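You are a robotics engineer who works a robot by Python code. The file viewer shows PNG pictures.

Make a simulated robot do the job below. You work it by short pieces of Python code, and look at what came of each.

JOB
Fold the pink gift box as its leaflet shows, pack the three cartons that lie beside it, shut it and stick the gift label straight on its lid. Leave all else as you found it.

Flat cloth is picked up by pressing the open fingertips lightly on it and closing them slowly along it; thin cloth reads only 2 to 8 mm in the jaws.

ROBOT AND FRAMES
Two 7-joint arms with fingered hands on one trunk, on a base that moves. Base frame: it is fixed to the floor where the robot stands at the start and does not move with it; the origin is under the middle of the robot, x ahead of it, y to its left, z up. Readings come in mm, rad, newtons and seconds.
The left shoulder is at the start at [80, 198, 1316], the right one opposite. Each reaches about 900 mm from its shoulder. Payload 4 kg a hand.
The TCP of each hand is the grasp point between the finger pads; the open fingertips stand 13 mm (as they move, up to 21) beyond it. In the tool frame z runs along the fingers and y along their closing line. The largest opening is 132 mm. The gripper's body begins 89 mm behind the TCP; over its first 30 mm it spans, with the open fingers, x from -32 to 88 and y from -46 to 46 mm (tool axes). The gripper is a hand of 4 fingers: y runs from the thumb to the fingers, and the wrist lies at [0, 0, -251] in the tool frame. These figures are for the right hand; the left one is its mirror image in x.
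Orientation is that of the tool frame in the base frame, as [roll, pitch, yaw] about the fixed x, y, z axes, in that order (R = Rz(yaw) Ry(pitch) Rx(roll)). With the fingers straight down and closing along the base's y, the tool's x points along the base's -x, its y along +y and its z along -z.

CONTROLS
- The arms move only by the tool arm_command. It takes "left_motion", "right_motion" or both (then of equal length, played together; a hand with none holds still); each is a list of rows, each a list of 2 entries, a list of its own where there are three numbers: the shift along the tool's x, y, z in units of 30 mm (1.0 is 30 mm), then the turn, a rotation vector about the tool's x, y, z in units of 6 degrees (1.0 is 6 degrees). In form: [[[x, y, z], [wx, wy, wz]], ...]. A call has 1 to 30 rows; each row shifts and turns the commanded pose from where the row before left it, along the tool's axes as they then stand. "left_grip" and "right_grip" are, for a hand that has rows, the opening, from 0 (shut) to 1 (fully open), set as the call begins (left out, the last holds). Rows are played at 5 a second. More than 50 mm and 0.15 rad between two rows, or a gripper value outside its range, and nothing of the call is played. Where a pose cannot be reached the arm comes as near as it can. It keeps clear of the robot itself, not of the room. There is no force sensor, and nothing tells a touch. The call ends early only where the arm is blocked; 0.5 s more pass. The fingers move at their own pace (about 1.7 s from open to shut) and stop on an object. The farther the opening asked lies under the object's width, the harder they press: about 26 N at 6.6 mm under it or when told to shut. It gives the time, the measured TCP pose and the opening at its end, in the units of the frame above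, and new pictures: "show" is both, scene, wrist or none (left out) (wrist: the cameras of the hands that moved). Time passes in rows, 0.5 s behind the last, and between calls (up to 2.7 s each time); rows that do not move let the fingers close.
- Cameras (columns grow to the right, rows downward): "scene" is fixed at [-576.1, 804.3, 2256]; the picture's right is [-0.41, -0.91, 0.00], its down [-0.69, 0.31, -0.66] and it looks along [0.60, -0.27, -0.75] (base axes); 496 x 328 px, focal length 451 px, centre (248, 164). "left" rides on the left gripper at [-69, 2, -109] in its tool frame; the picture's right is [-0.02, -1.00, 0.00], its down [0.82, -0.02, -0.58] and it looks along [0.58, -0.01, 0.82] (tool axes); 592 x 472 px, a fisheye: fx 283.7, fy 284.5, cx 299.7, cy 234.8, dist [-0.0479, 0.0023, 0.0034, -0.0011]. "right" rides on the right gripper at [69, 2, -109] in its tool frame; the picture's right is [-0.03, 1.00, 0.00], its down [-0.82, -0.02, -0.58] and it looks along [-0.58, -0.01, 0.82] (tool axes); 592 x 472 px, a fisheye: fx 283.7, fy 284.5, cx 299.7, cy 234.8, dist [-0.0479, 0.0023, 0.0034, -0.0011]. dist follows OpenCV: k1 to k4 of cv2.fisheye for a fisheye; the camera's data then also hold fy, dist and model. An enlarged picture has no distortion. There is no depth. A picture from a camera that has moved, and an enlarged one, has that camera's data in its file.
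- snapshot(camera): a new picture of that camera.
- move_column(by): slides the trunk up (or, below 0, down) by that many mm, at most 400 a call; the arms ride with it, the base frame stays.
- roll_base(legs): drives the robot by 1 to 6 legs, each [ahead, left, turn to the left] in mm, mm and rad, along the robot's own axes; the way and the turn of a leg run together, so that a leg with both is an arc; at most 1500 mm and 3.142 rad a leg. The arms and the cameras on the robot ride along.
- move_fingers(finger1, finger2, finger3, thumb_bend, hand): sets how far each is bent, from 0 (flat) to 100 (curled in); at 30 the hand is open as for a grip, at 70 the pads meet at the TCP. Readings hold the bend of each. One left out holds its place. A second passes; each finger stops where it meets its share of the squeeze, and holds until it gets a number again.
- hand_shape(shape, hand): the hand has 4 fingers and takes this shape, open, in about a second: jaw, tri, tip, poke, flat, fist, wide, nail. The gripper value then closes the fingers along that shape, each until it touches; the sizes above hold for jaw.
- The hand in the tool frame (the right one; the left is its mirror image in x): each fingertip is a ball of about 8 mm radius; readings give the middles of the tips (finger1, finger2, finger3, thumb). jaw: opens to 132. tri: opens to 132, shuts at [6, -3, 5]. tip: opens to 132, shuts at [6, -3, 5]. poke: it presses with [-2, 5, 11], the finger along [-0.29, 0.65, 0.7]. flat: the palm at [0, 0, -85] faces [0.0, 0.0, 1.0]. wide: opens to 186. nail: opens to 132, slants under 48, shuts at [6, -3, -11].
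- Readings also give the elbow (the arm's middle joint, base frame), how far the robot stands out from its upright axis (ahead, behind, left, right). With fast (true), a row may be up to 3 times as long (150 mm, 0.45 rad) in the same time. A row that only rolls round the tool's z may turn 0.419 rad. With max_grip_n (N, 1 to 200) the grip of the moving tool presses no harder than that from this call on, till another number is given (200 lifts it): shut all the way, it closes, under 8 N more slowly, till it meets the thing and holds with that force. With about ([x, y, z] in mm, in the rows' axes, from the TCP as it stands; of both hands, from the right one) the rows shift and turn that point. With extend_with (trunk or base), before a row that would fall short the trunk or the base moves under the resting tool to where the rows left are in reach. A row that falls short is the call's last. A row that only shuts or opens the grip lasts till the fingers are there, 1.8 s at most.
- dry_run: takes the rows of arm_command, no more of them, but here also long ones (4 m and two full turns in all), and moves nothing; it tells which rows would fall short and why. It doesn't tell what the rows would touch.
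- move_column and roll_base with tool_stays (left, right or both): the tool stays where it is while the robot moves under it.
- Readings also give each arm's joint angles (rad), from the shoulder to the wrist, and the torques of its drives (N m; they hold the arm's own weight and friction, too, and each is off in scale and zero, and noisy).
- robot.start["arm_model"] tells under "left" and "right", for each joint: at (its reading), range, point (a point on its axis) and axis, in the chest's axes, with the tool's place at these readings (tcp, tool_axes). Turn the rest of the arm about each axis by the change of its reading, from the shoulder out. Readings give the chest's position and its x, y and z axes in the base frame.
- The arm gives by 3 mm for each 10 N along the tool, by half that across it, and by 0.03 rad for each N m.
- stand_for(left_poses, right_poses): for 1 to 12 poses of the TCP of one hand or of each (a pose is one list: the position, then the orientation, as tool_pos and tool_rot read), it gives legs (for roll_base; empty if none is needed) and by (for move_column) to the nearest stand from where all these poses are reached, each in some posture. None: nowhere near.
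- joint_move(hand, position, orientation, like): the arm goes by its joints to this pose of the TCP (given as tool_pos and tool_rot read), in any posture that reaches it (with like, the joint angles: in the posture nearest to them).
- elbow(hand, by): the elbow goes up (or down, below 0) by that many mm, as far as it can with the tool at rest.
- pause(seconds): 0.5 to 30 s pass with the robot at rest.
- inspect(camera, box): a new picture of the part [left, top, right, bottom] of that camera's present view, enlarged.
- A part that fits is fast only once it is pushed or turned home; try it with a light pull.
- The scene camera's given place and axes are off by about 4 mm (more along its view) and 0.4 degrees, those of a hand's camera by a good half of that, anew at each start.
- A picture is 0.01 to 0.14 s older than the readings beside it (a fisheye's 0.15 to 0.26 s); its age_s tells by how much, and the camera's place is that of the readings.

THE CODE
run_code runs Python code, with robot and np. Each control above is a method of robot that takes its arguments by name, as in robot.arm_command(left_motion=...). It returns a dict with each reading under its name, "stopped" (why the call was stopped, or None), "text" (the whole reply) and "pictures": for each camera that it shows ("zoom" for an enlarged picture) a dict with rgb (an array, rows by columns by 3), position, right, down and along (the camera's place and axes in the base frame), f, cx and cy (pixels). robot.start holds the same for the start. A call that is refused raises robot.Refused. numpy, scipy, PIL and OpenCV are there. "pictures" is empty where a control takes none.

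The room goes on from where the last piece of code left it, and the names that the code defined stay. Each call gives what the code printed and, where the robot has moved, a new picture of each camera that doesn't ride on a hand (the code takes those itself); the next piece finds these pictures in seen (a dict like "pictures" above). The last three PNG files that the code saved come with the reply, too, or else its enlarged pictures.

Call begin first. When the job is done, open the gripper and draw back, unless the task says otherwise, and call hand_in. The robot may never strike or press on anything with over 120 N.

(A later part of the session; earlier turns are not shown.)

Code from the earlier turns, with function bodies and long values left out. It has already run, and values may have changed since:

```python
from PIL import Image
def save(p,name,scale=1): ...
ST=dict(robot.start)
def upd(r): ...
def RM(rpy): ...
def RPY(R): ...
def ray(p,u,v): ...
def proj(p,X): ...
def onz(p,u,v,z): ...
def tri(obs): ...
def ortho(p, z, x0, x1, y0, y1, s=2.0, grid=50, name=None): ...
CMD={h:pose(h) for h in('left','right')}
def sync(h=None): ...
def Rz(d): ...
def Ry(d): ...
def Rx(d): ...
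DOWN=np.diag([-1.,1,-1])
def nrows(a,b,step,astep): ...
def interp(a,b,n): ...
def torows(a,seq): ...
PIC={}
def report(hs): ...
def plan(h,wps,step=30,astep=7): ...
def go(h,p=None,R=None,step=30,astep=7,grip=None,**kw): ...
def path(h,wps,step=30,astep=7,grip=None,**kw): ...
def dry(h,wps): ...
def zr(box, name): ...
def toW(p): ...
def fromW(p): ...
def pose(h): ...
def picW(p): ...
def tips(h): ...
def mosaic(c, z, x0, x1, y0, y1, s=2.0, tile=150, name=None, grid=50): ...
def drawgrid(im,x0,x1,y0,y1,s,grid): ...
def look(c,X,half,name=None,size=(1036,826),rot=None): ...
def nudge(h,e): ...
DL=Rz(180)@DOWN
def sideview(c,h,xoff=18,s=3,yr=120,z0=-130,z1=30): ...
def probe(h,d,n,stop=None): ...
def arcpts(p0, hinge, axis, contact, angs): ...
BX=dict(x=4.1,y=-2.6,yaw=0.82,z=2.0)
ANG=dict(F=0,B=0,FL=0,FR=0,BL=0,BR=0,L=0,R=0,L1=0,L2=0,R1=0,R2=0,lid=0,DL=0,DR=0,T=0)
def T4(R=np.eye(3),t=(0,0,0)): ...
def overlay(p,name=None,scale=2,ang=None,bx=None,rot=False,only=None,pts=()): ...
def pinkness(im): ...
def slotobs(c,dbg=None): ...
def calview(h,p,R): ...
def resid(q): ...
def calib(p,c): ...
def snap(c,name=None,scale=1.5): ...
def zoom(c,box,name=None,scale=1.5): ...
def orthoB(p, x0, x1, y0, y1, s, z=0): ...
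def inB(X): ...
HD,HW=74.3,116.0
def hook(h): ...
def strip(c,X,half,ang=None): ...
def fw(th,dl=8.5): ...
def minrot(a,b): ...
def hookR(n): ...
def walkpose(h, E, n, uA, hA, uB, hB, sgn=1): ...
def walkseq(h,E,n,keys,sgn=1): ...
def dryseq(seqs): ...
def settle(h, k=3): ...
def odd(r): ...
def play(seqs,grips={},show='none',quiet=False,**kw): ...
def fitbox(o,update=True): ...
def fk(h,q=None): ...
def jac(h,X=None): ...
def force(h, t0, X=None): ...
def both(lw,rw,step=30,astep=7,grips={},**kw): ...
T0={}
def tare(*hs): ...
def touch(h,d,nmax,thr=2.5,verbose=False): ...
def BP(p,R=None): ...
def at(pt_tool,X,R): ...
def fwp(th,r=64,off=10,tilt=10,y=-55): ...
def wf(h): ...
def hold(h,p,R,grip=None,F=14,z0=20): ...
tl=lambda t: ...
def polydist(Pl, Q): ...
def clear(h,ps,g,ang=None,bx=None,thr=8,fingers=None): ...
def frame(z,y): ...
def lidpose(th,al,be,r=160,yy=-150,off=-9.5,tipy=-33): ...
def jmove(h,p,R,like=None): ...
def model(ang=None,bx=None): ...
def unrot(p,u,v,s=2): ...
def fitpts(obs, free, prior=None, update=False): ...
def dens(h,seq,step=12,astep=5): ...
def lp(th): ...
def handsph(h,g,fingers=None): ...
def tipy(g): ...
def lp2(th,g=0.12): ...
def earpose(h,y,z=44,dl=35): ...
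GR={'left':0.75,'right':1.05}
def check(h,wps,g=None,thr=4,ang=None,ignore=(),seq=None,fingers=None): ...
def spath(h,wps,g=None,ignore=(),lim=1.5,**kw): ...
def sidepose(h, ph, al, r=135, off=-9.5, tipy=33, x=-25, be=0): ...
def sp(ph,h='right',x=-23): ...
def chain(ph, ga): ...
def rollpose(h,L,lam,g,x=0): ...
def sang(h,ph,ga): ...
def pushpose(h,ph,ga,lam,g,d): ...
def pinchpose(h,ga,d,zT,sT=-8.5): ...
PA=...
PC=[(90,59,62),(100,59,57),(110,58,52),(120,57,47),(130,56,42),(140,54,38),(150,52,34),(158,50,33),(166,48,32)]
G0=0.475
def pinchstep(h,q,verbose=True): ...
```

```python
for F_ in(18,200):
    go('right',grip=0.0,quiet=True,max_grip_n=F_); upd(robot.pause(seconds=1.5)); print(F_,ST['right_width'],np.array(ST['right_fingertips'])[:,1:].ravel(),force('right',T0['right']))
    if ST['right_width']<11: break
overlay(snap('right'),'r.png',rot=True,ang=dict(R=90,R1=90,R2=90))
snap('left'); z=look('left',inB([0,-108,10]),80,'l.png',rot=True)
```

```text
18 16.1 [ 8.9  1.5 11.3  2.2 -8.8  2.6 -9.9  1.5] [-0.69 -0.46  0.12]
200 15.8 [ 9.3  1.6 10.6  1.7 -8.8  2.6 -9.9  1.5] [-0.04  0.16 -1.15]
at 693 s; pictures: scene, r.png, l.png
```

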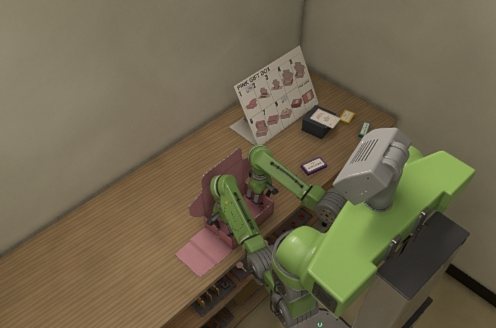

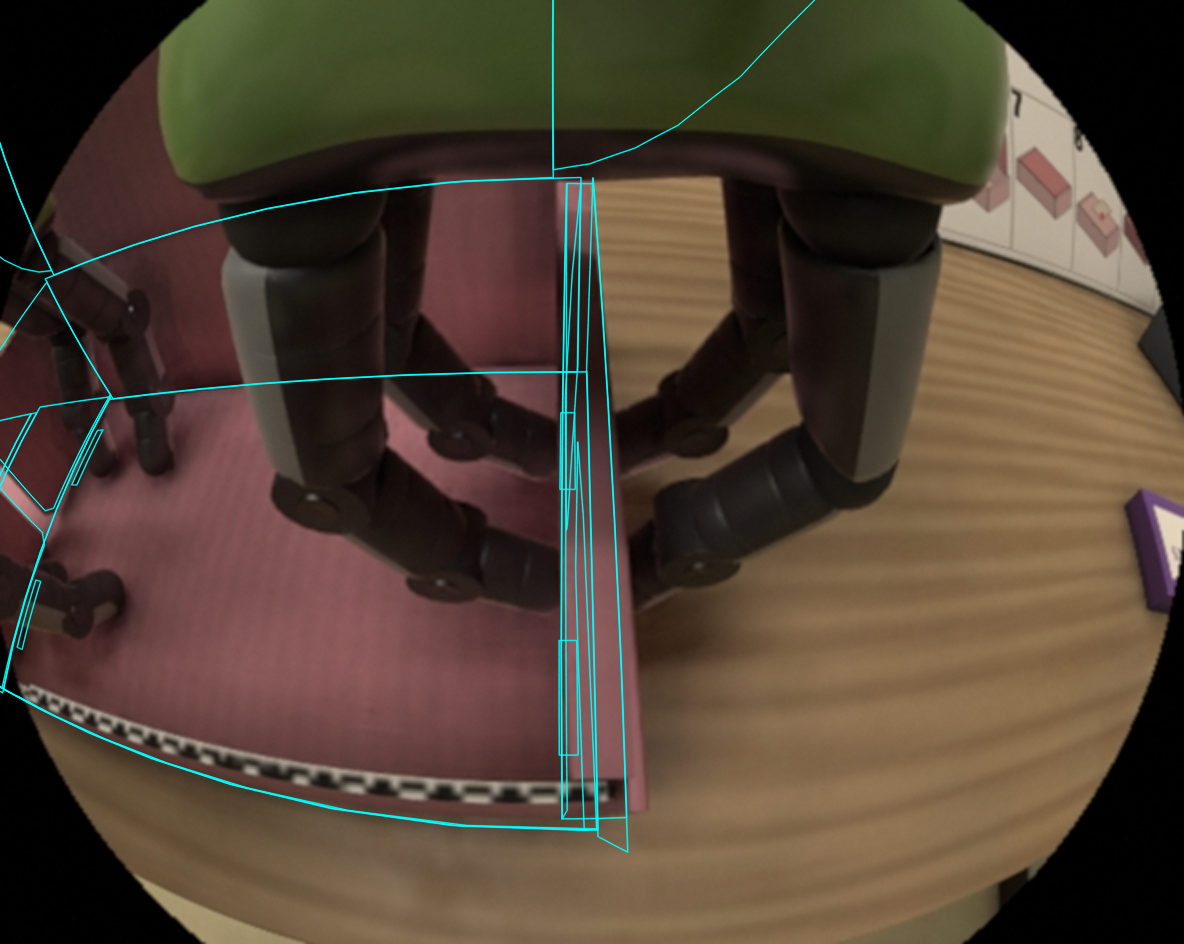

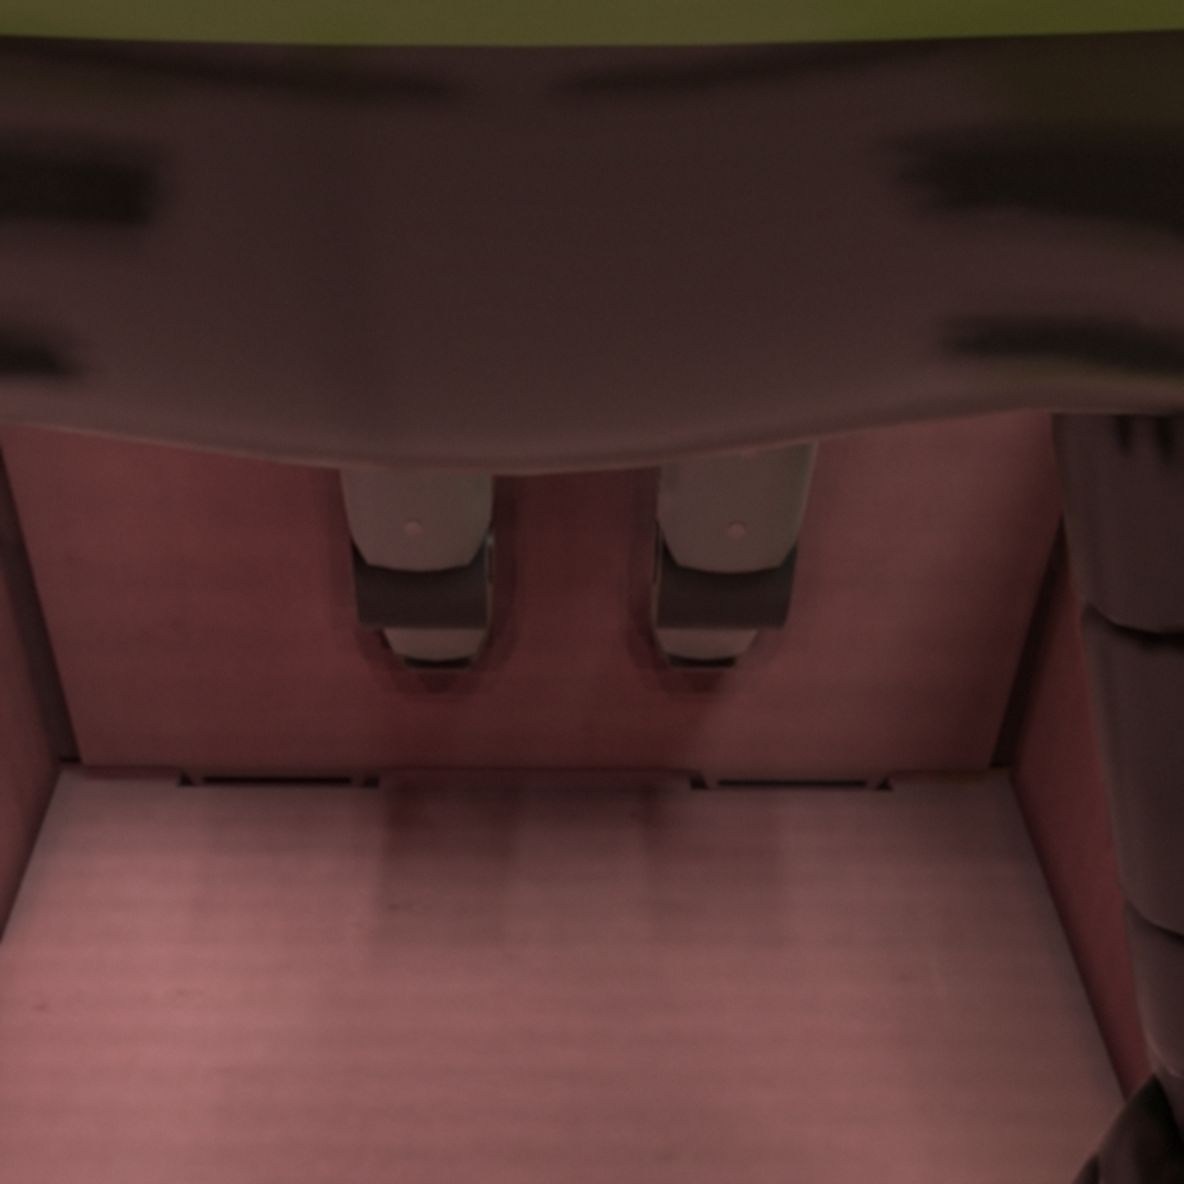

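```python
z0=look('left',inB([39,-108,3]),22); 
go('right',grip=0.25,quiet=True); upd(robot.pause(seconds=2)); GR['right']=0.25; print(ST['right_width'])
overlay(snap('right'),'r.png',rot=True,ang=dict(R=90,R1=90,R2=90))
snap('left'); z1=look('left',inB([39,-108,3]),22)
Image.fromarray(np.clip((np.hstack([z0['rgb'][::-1,::-1],z1['rgb'][::-1,::-1]])/255.)**0.6*255,0,255).astype(np.uint8)).save('l.png')
```

```text
34.3
at 697 s; pictures: scene, r.png, l.png
```

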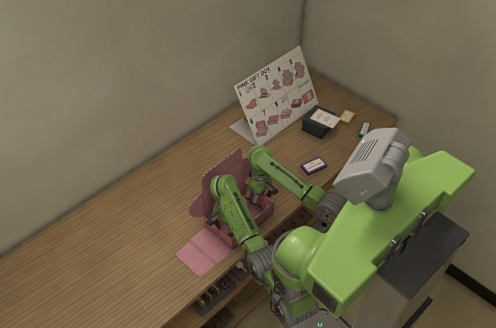

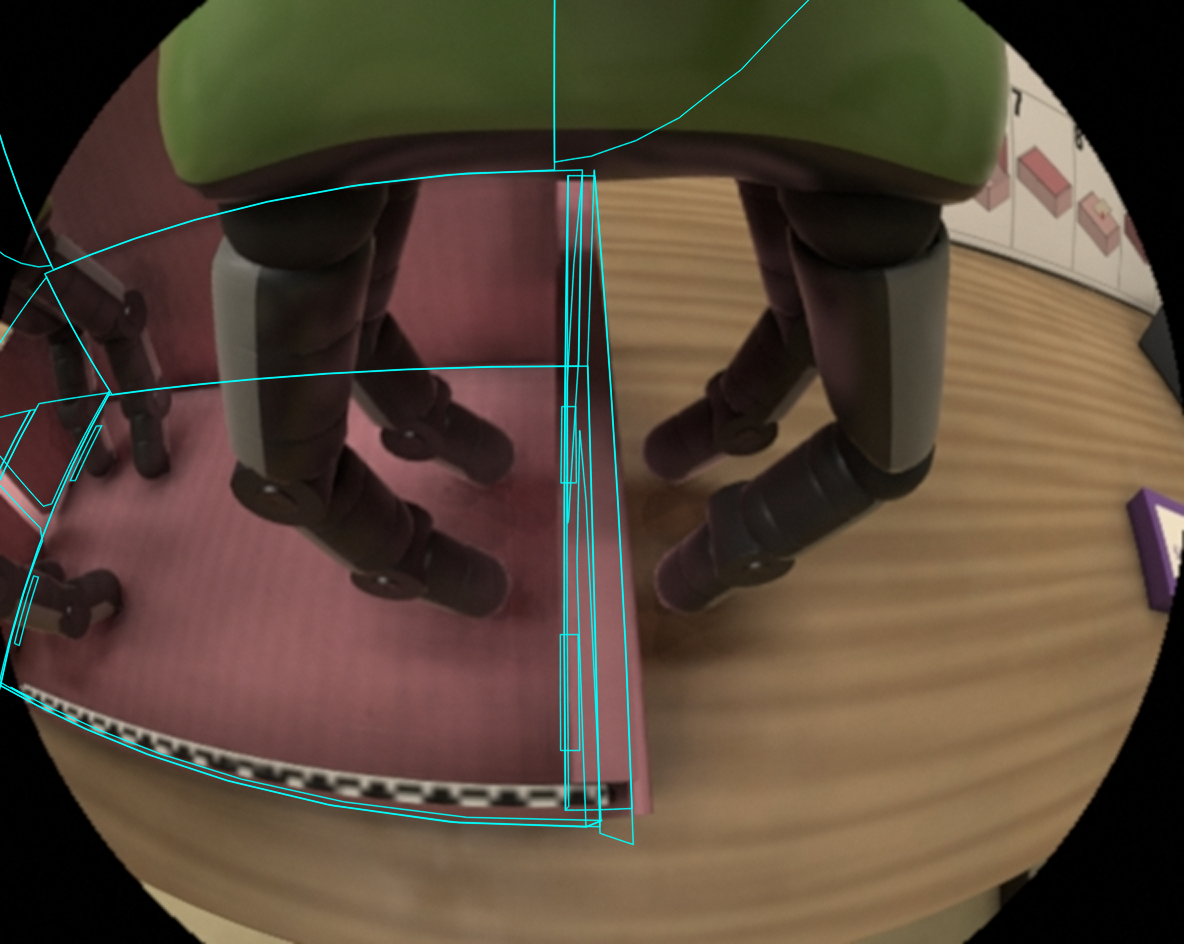

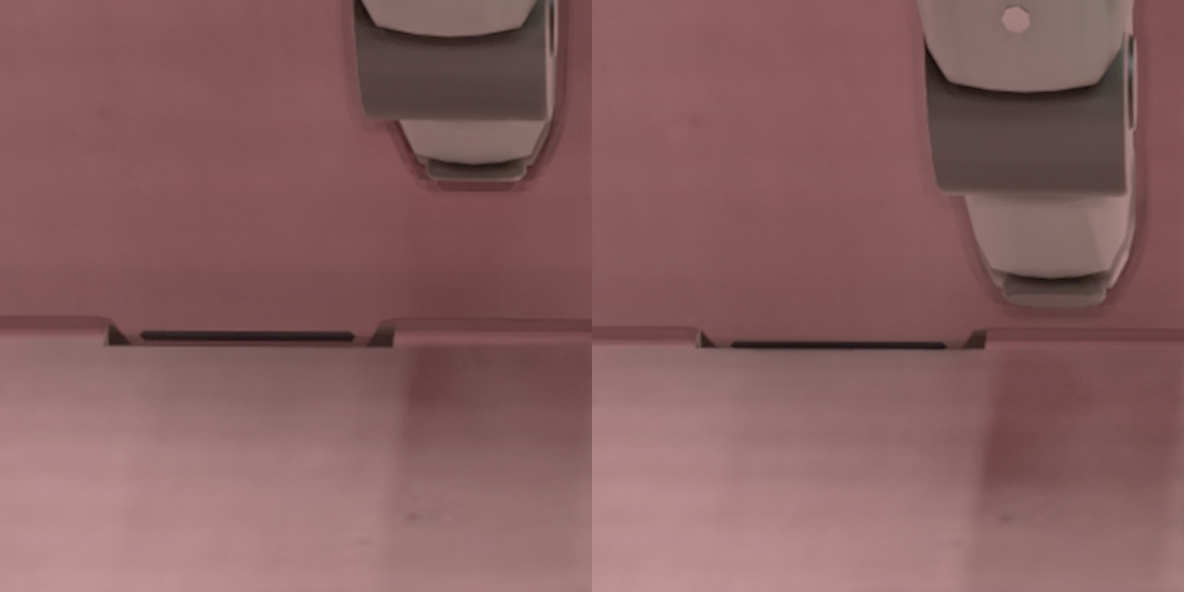

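```python
ANG.update(R=90,R1=90,R2=90,FR=90,BR=90,F=91,B=89)
go('right',CMD['right'][0]+[0,0,75],step=12,quiet=True)
go('left',CMD['left'][0]+[0,0,25],step=8,quiet=True)
spath('left',[BP([-3,66,105],Rz(-90)@DL),BP([-20,170,110],Rz(-90)@DL)],quiet=True,step=15)
spath('right',[BP([-30,-110,115],DOWN),BP([-30,-60,115],Rz(90)@DOWN)],quiet=True,grip=0.4)
print(settle('right').mean(0),settle('left').mean(0))
overlay(snap('right'),'r.png',rot=True);overlay(snap('left'),'l.png',rot=True);
```

```text
[ 0.08  0.23 -2.67] [ 0.97  0.34 -2.2 ]
at 712 s; pictures: scene, r.png, l.png
```

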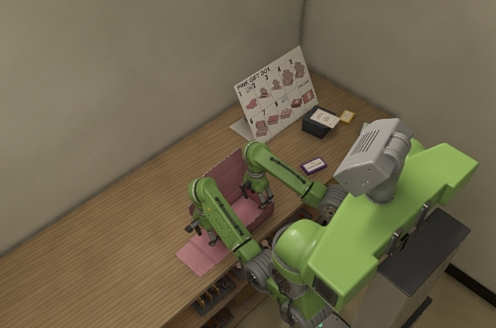

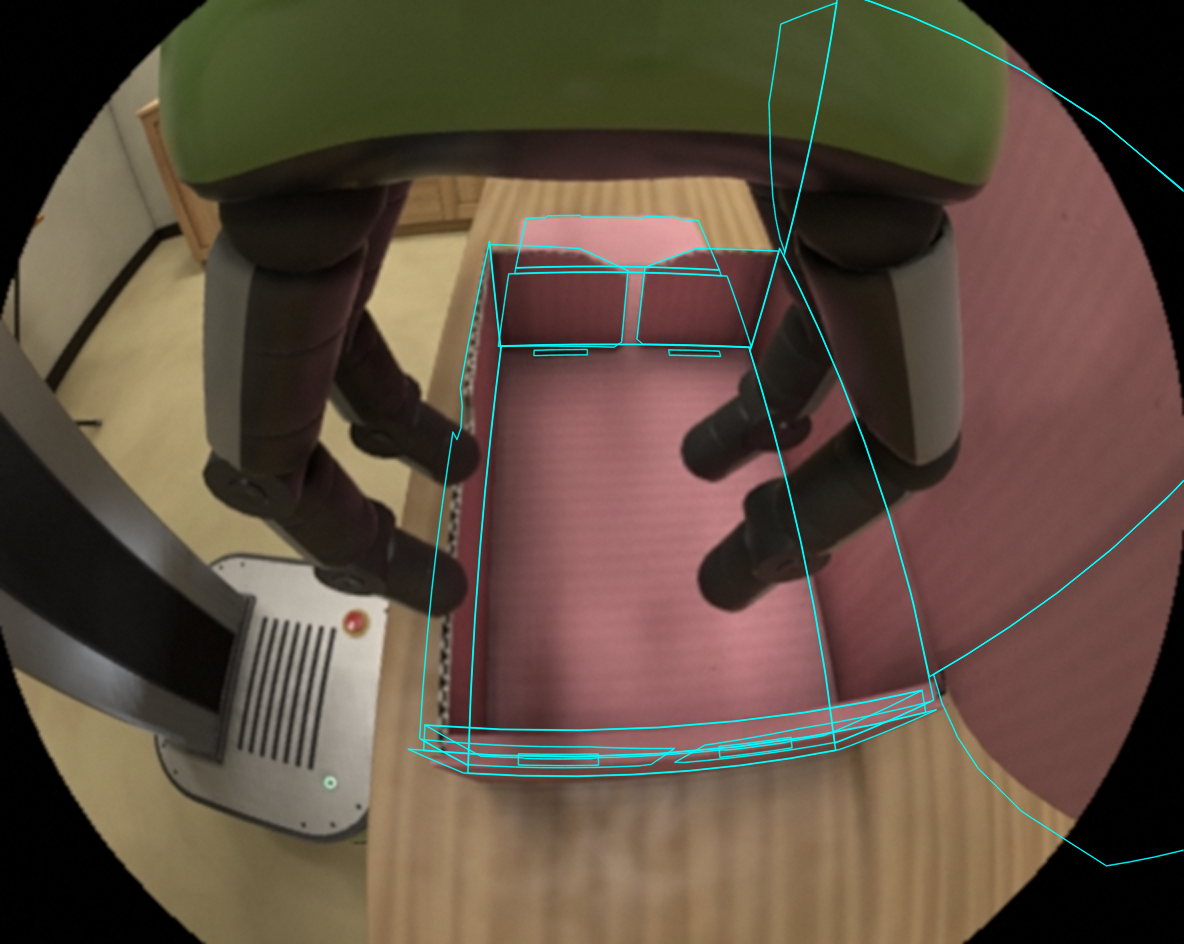

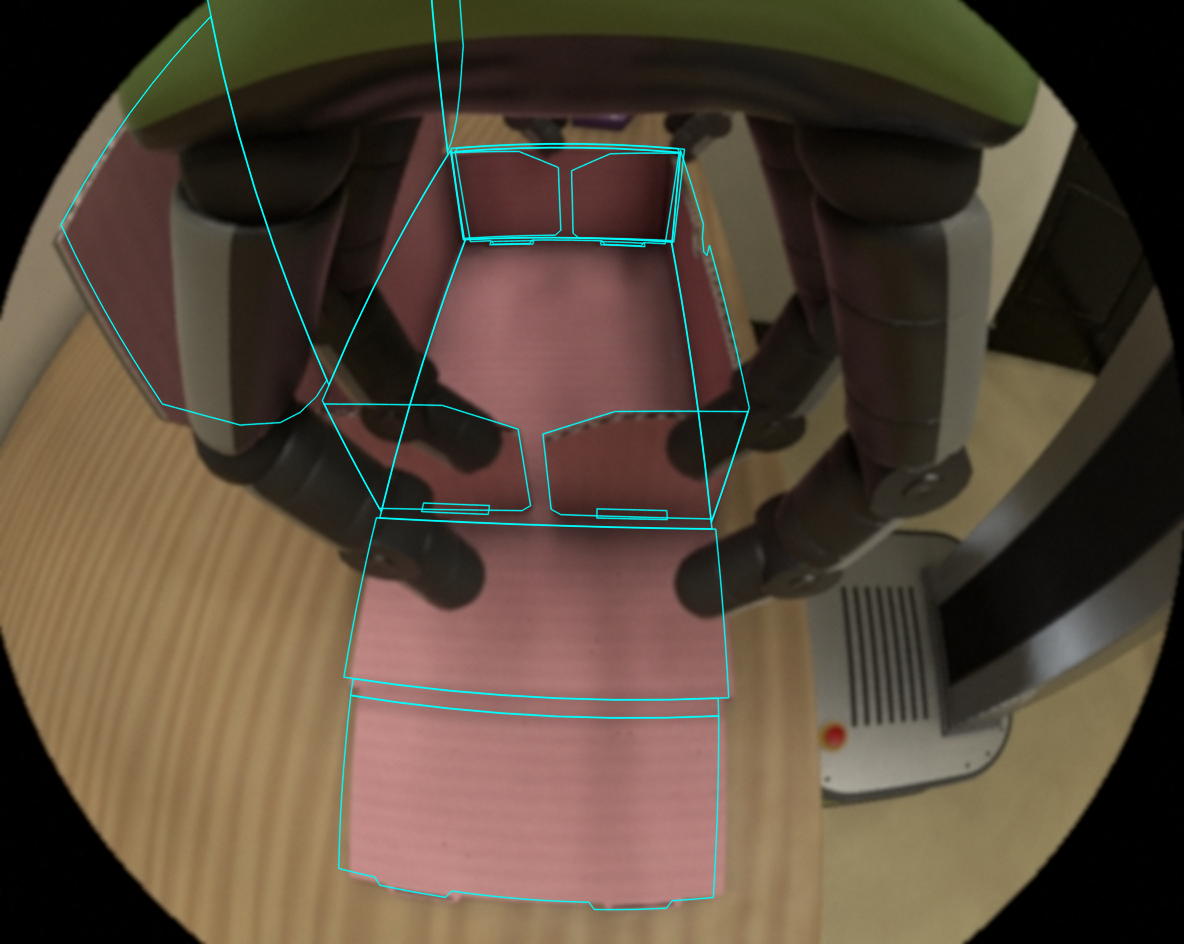

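```python
pl,pr=PIC['left'],PIC['right']
fitpts([(pl,unrot(pl,350,868),'L2',(73,-69)),(pl,unrot(pl,725,897),'L2',(73,69)),(pr,unrot(pr,442,752),'F',(75.3,112.7)),(pr,unrot(pr,944,690),'B',(75.2,-112.7)),(pr,unrot(pr,490,247),'F',(75.3,-112.7)),(pr,unrot(pr,779,251),'B',(75.2,112.7))],['x','y','yaw'],update=True)
GR['left']=0.4
spath('left',[BP([-25,290,110],DL),sidepose('left',0,40,r=200,off=50,x=-25)],grip=0.4,quiet=True)
Rp=Ry(1)@Rz(90)@DOWN; pin=BP([-HD+0.8,0,45],Rp)
spath('right',[BP([-HD,0,108],Rp)],quiet=True,max_grip_n=20)
spath('right',[pin],step=12)
go('right',grip=0,quiet=True); upd(robot.pause(seconds=1)); print(ST['right_fingertips'])
BX.update(x=-86,y=-4,yaw=2.0); FLAT=dict(BX)
pin=BP([-HD+0.8,0,45],Rp)
go('right',CMD['right'][0]+[3,0,25],step=6,quiet=True)
go('right',pin[0]+[8,0,52],pin[1],step=6,astep=2)
upd(robot.pause(seconds=.5))
overlay(snap('left'),'l.png',rot=True,bx=dict(pitch=20,z=27,x=BX['x']+2)); snap('scene'); look('scene',inB([0,0,80]),110,'s.png');
```

```text
{'x': -85.9, 'y': -3.2, 'yaw': 4.6} res [2.2 2.7 1.  1.7 1.3 1.8]
right pos [-160.27   -7.79   46.4 ] err [-1.1  1.3 -0.6] aerr [ 0.19 -0.21 -0.03] w 53.2 t 720.2
[[18.3, 4.7, 5.4], [-18.6, 5.1, 5.6], [-17.1, -7.2, 5.2], [19.0, -7.0, 4.6]]
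right pos [-153.6    -5.89   99.4 ] err [-2.14  0.68  0.4 ] aerr [ 0.23 -0.16  0.05] w 0.0 t 726.9
at 727 s; pictures: scene, l.png, s.png
```

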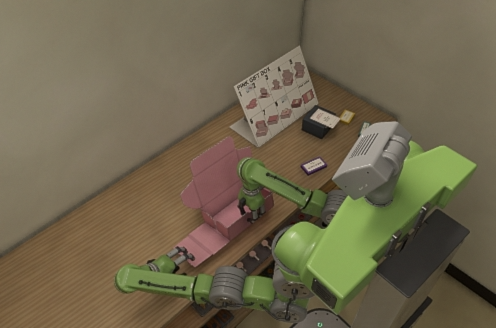

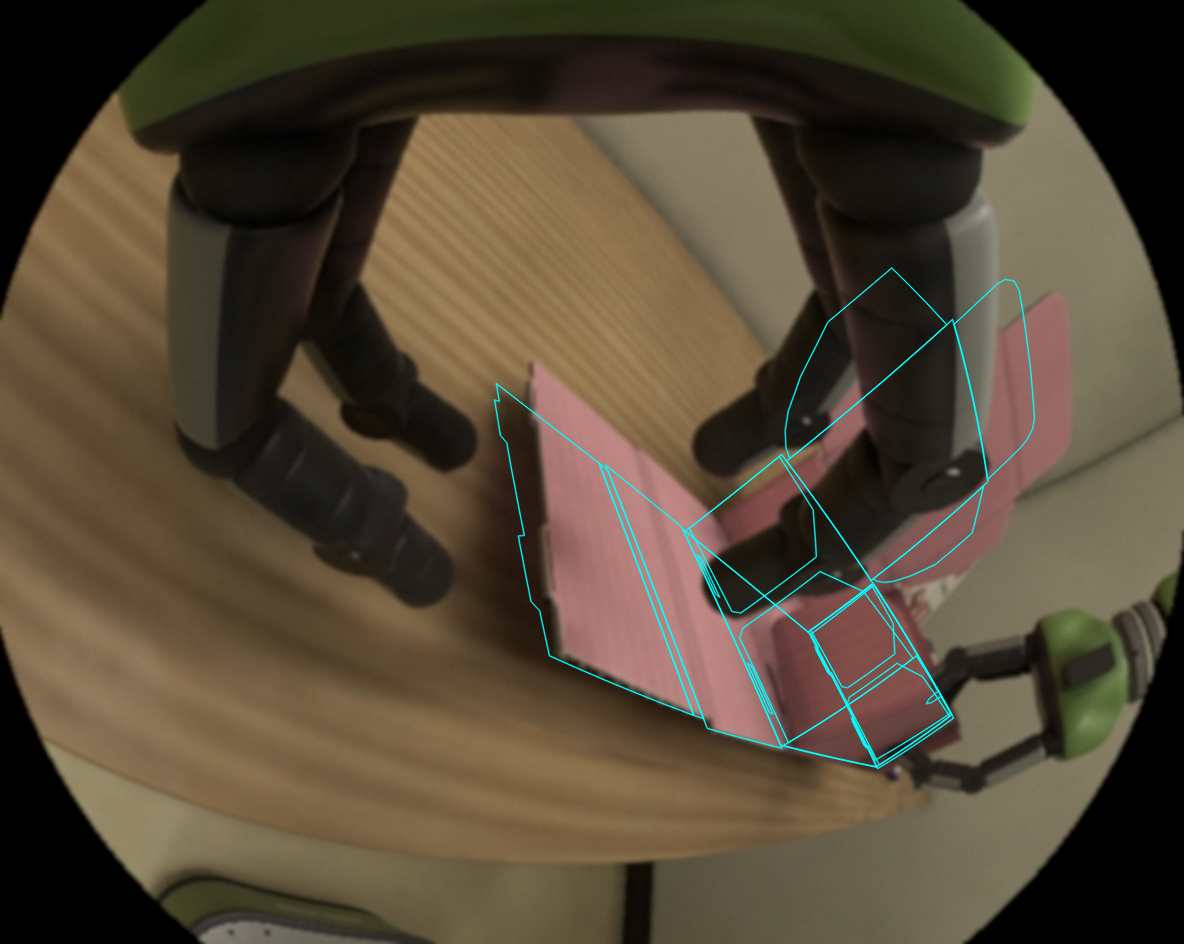

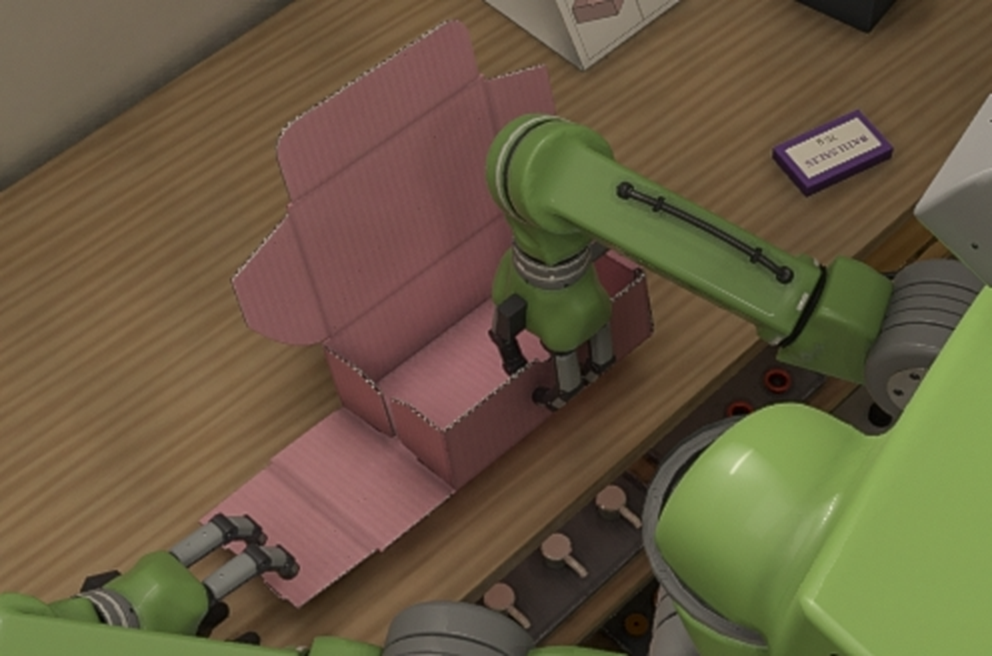

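```python
p=PIC['left']; BX.update(pitch=14,z=33,x=BX['x']+2)
obs=[(p,unrot(p,563,653),'L2',(73,69)),(p,unrot(p,535,361),'L2',(73,-69)),(p,unrot(p,712,724),'L',(75.3,76)),(p,unrot(p,638,448),'L',(75.3,-76)),(p,unrot(p,786,745),'L',(0,76)),(p,unrot(p,550,523),'L2',(73,24.5))]
d=fitpts(obs,['x','y','z','yaw','pitch','roll'],prior=dict(roll=0.5,y=0.3),update=True); RAMP=dict(BX)
F,P=model(); print(P['L2'][[1,-2]],P['floor'])
BX.update(FLAT); BX.update(x=-84,yaw=RAMP['yaw'],y=RAMP['y'])
for x in(-20,0,10):
  w=[sidepose('left',0,40,r=185,off=9.5,x=x),sidepose('left',0,40,r=136,off=9.5,x=x)]
  for ps in w: print(x,ps[0],clear('left',ps,0.4,bx=RAMP,thr=15))
print(dry('left',w),ST['left_joint angles'])
overlay(p,'l.png',rot=True,bx=RAMP);
```

```text
{'x': -80.1, 'y': -8.3, 'z': 35.7, 'yaw': 1.7, 'pitch': 13.2, 'roll': 0.0} res [0.8 0.7 0.5 0.7 0.5 0.4]
[[ -21.01  265.07   19.94]
 [-155.3   261.09   51.46]] [[-148.96 -126.39   52.67]
 [  -4.35 -122.1    18.73]
 [ -11.24  109.79   18.73]
 [-155.85  105.5    52.67]]
-20 [-112.41  274.6    39.99] {'L2': (7.4, 'f1.tip'), 'table': (2.6, 'f3.tip')}
-20 [-110.95  225.62   39.99] {'L1': (10.5, 'f1.tip'), 'L2': (7.4, 'f1.tip'), 'table': (2.6, 'f3.tip')}
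0 [-92.41 275.19  39.99] {'L2': (12.0, 'f1.tip'), 'table': (2.6, 'f3.tip')}
0 [-90.96 226.21  39.99] {'L1': (14.5, 'f1.tip'), 'L2': (8.1, 'f3.mid'), 'table': (2.6, 'f3.tip')}
10 [-82.42 275.49  39.99] {'L2': (14.2, 'f1.tip'), 'table': (2.6, 'f3.tip')}
10 [-80.96 226.51  39.99] {'L2': (4.7, 'f3.mid'), 'table': (2.6, 'f3.tip')}
every row is in reach
left fingertips at the last pose, as now bent (base frame): [[265.0, 612.0, 864.0], [299.0, 624.0, 864.0], [285.0, 666.0, 812.0], [251.0, 654.0, 811.0]] [0.658, 0.045, 1.344, 0.134, 1.813, -2.58, -0.963]
at 727 s; pictures: scene, l.png
```

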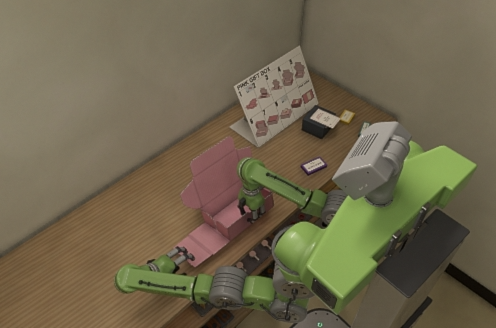

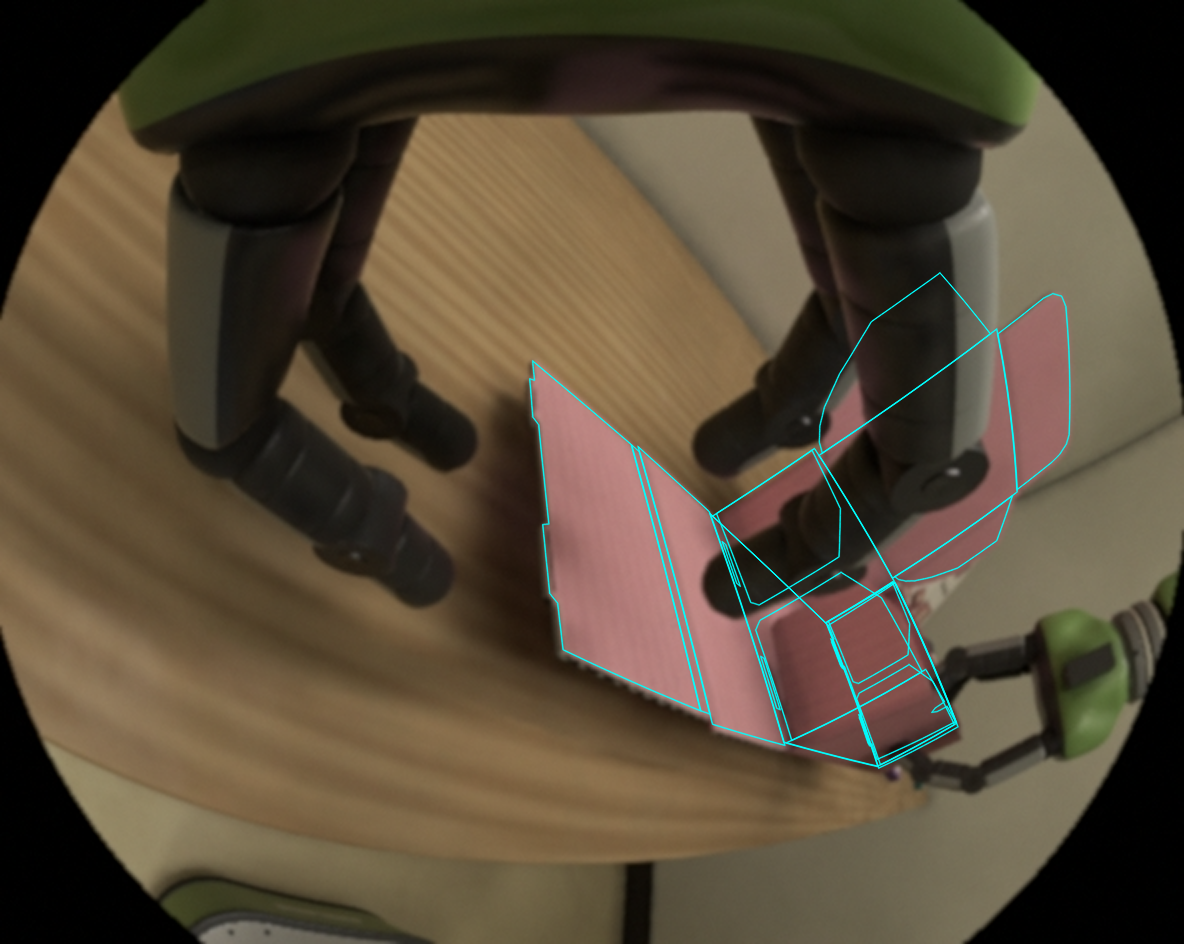

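```python
BX.update(x=-84,y=-7,yaw=1.8)
go('left',*sidepose('left',0,40,r=185,off=9.5,x=-8),step=10,quiet=True)
go('left',*sidepose('left',0,40,r=136,off=9.5,x=-8),step=8)
p=CMD['right'][0].copy()
go('right',[p[0]-5,p[1],58],step=7,quiet=True)
touch('right',[0,0,-3],5,thr=3)
go('right',grip=0.33,max_grip_n=200,quiet=True); GR['right']=0.33; upd(robot.pause(seconds=1))
go('right',CMD['right'][0]+[0,0,62],step=15,quiet=True)
ANG.update(L=8)
spath('right',[BP([-20,-55,110],Rz(90)@DOWN)],quiet=True); upd(robot.pause(seconds=.5))
overlay(snap('left'),'l.png',rot=True);overlay(snap('right'),'r.png',rot=True);
```

```text
left pos [-100.08  225.46   41.3 ] err [-0.72 -1.79  1.31] aerr [0.29 0.01 0.04] w 52.8 t 730.7
right touch cmd [-156.46   -6.57   43.  ] pos [-156.32   -5.88   45.4 ] f [-1.55 -0.06  6.29]
at 742 s; pictures: scene, l.png, r.png
```

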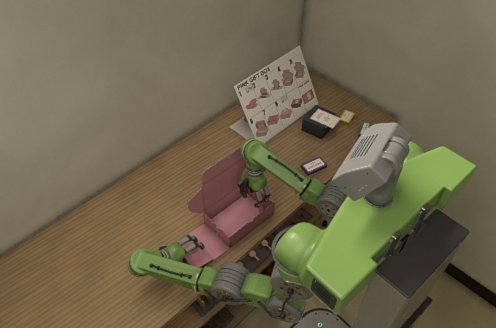

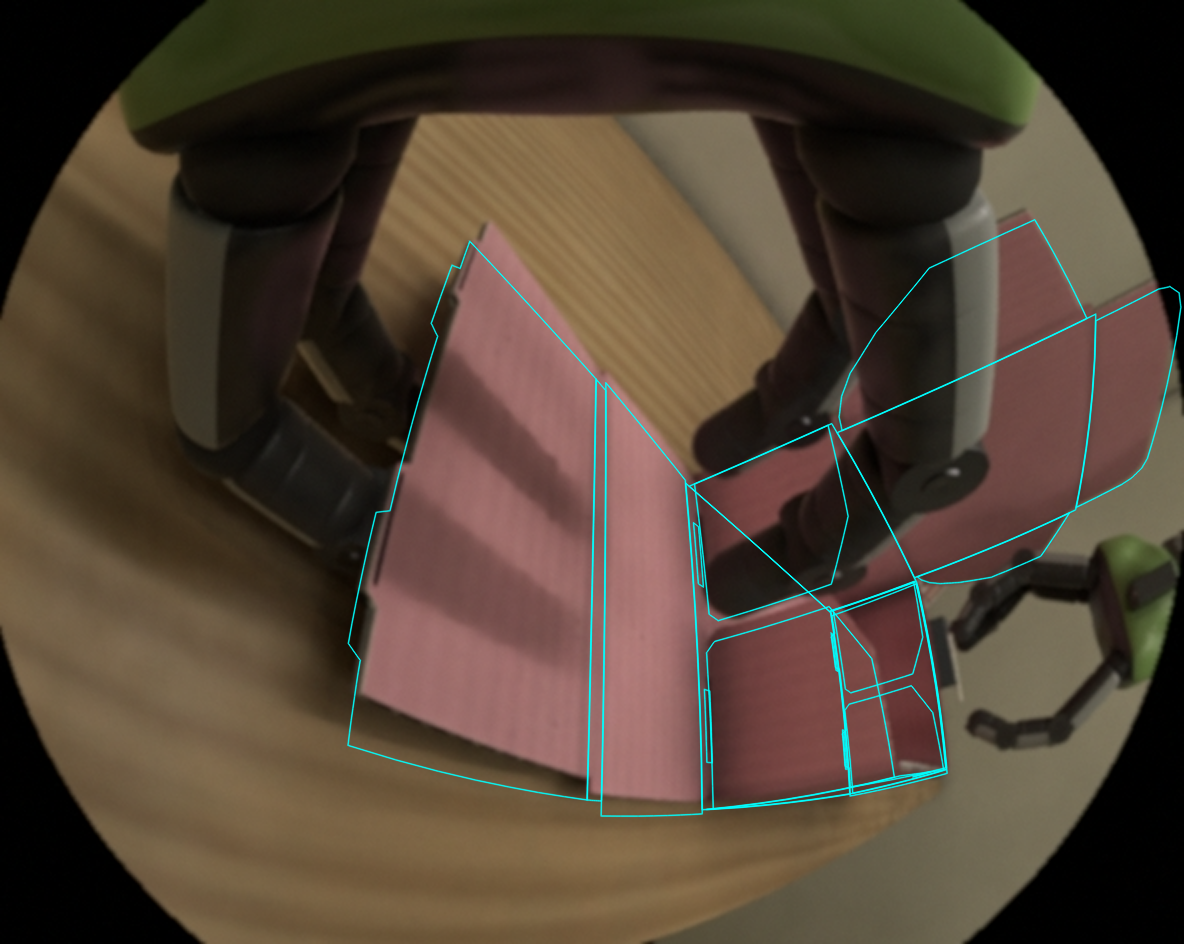

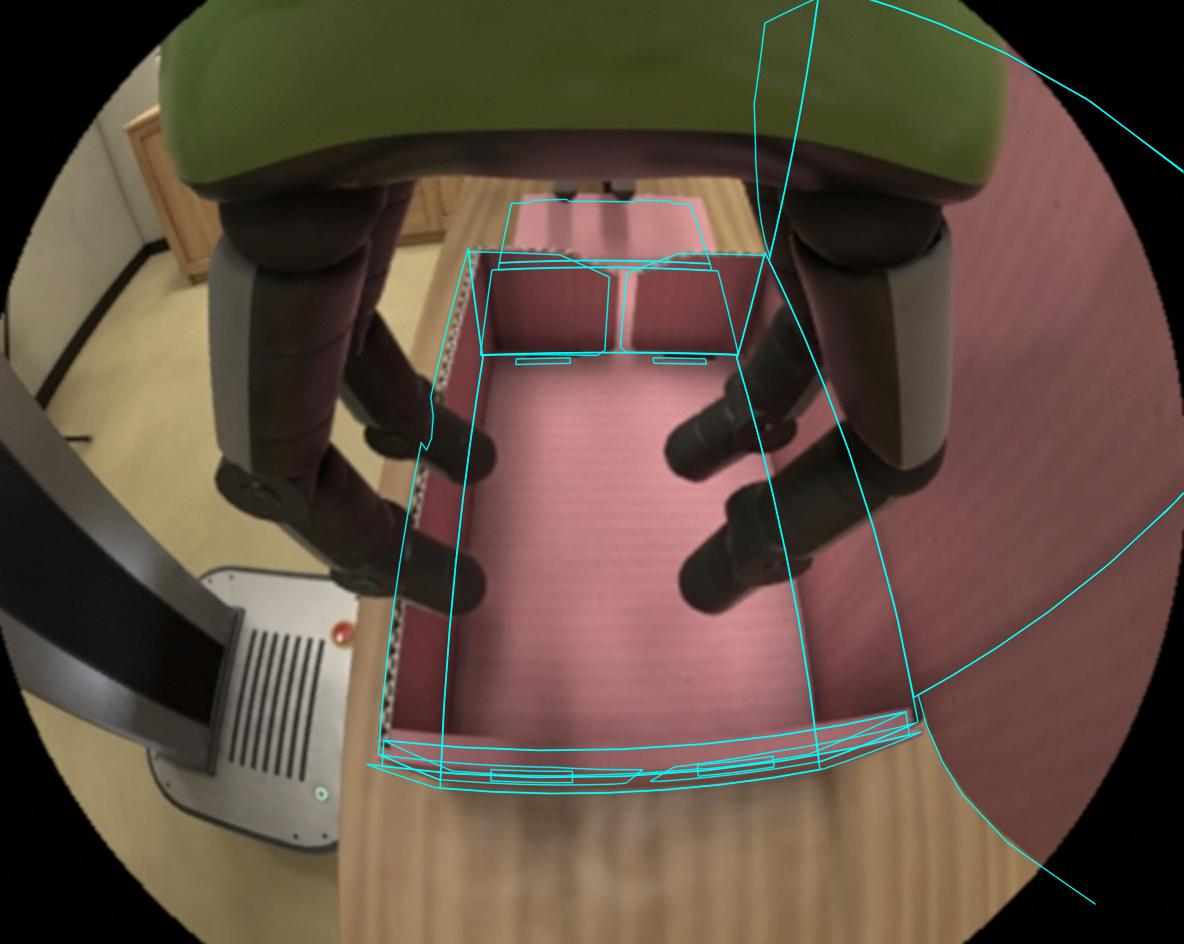

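```python
pl,pr=PIC['left'],PIC['right']
fitpts([(pl,unrot(pl,702,801),'L',(0,76)),(pl,unrot(pl,590,793),'L',(75.3,76)),(pl,unrot(pl,603,371),'L',(75.3,-76)),(pr,unrot(pr,385,742),'F',(75.3,112.7)),(pr,unrot(pr,476,249),'F',(75.3,-112.7)),(pr,unrot(pr,768,253),'B',(75.2,112.7))],['x','y','yaw','L'],update=True)
go('right',*BP([-3,-62,105],Rz(90)@DOWN),grip=0.3,quiet=True); GR['right']=0.3
spath('right',[BP([0,-62,22],Rz(90)@DOWN)],step=12,quiet=True); touch('right',[0,0,-2.5],12,thr=17)
spl=lambda ph: sp(ph,'left',x=-12)
print(dryseq({'left':dens('left',[spl(ph) for ph in range(8,91,4)])}))
play({'left':dens('left',[spl(ph) for ph in range(8,61,4)],step=9)})
overlay(snap('left'),'a.png',rot=True,ang=dict(L=56,L1=6,L2=3))
play({'left':dens('left',[spl(ph) for ph in range(64,93,4)],step=9)})
overlay(snap('left'),'l.png',rot=True,ang=dict(L=86,L1=9,L2=3));
```

```text
{'x': -81.3, 'y': -4.8, 'yaw': 1.1, 'L': 7.3} res [1.7 1.4 0.7 0.6 2.  2.4]
right touch cmd [-80.11 -66.79   6.5 ] pos [-78.33 -67.88  17.1 ] f [-3.45 -4.14 17.4 ]
every row is in reach
left pos [-96.36 158.73 132.2 ] err [0.08 0.36 0.55] aerr [-0.25 -0.01  0.22] w 52.5 t 754.7
left pos [-95.6   84.14 148.1 ] err [-0.58 -0.64  0.55] aerr [0.01 0.11 0.11] w 53.0 t 758.4
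at 758 s; pictures: scene, a.png, l.png
```

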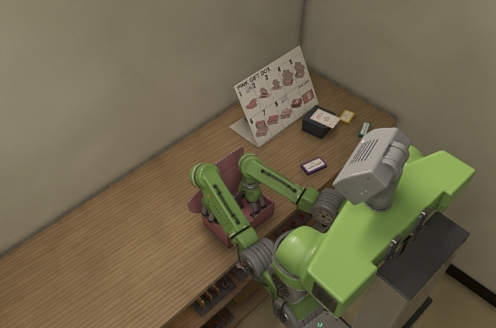

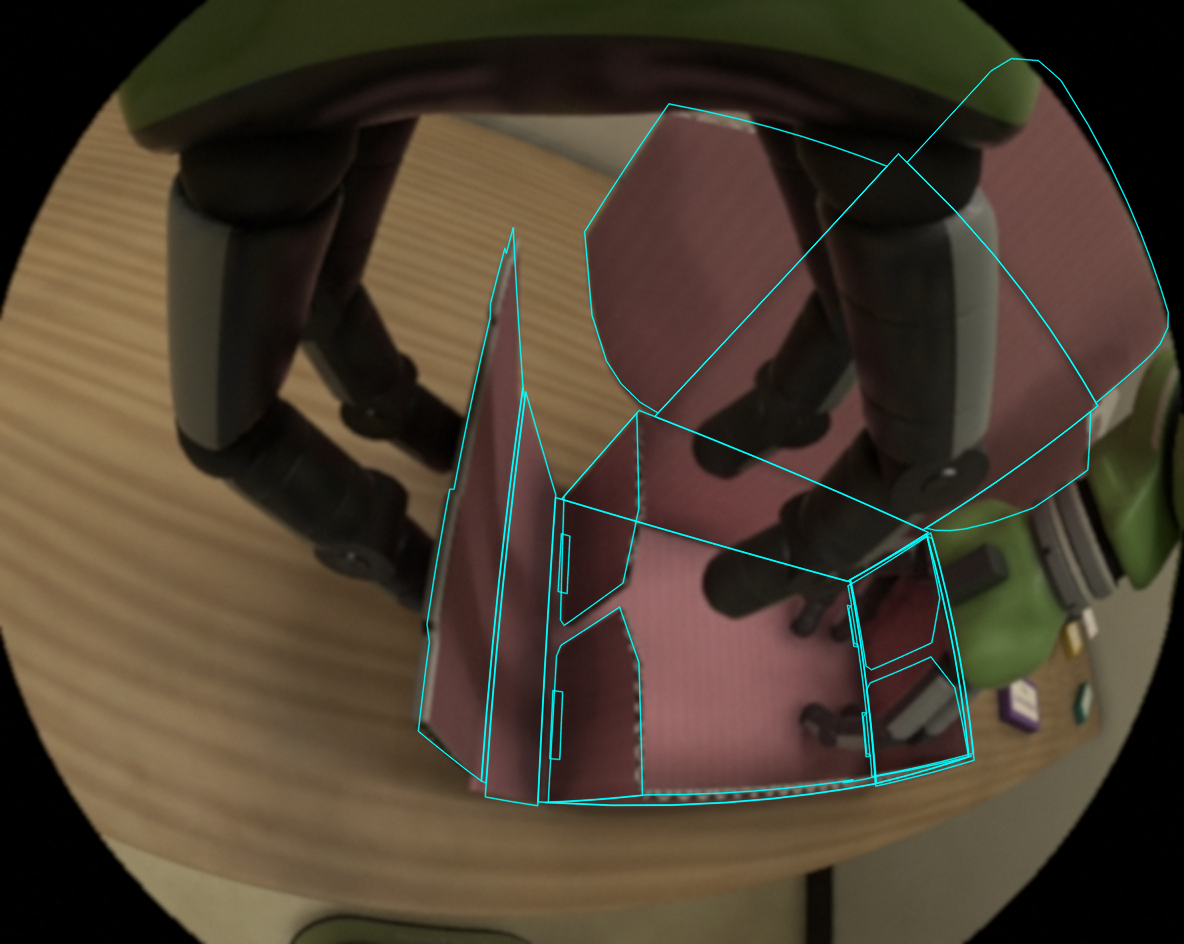

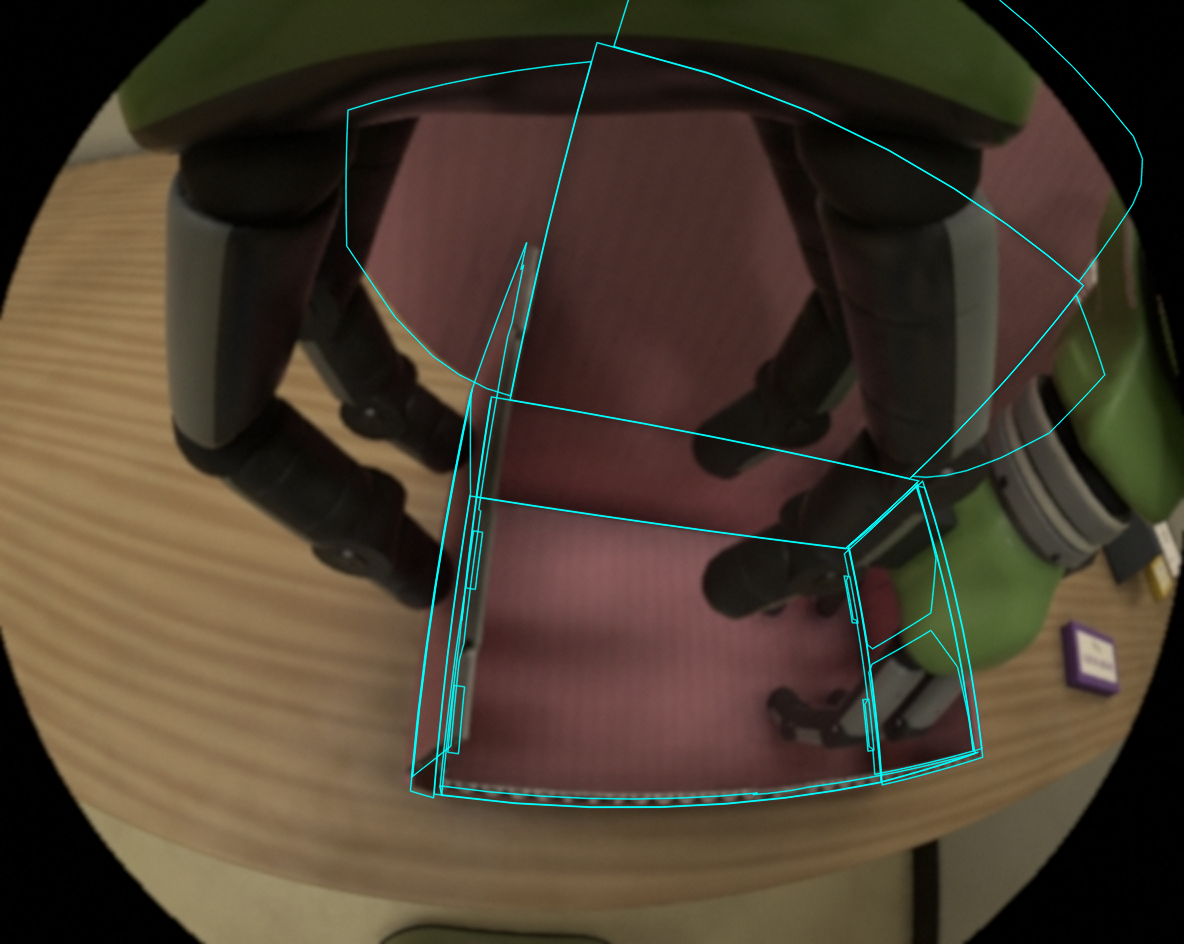

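```python
play({'left':dens('left',[spl(ph) for ph in range(88,43,-4)],step=12)},quiet=True)
go('left',*sidepose('left',46,15,r=190,x=-12,off=-20),step=10,quiet=True); upd(robot.pause(seconds=.5))
overlay(snap('left'),'a.png',rot=True,ang=dict(L=52,L1=6,L2=2))
ANG.update(L=52,L1=4,L2=4)
w=[sidepose('left',45,15,r=205,x=-10,off=-20),pushpose('left',38,5,60,G0,100),pushpose('left',41,5,62,G0,52)]
spath('left',w,g=G0,grip=G0,quiet=True,max_grip_n=10)
print(dryseq({'left':[pushpose('left',ph,ga,lam,G0,d) for ph,ga,lam,d in PA]+[pinchpose('left',*q)[0] for q in PC]}))
play({'left':dens('left',[pushpose('left',ph,ga,lam,G0,d) for ph,ga,lam,d in PA[:7]],step=8,astep=4)})
play({'left':dens('left',[pushpose('left',ph,ga,lam,G0,d) for ph,ga,lam,d in PA[7:]],step=6,astep=4)}); print(ST['left_fingertips'])
overlay(snap('left'),'l.png',rot=True,ang=dict(L=90,L1=68,L2=12)); z=look('left',inB([-72,75,78]),130,'b.png',rot=True)
```

```text
every row is in reach
left pos [-84.1  123.08 118.9 ] err [-0.35  0.2   0.66] aerr [ 0.08 -0.17 -0.01] w 62.4 t 770.4
left pos [-82.71  89.55  91.7 ] err [0.39 0.31 0.91] aerr [-0.16  0.17 -0.18] w 63.8 t 772.5
[[-17.8, 40.1, 6.6], [18.1, 38.7, 5.0], [18.5, -39.2, 5.8], [-18.6, -39.4, 4.7]]
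at 772 s; pictures: scene, a.png, l.png, b.png
```

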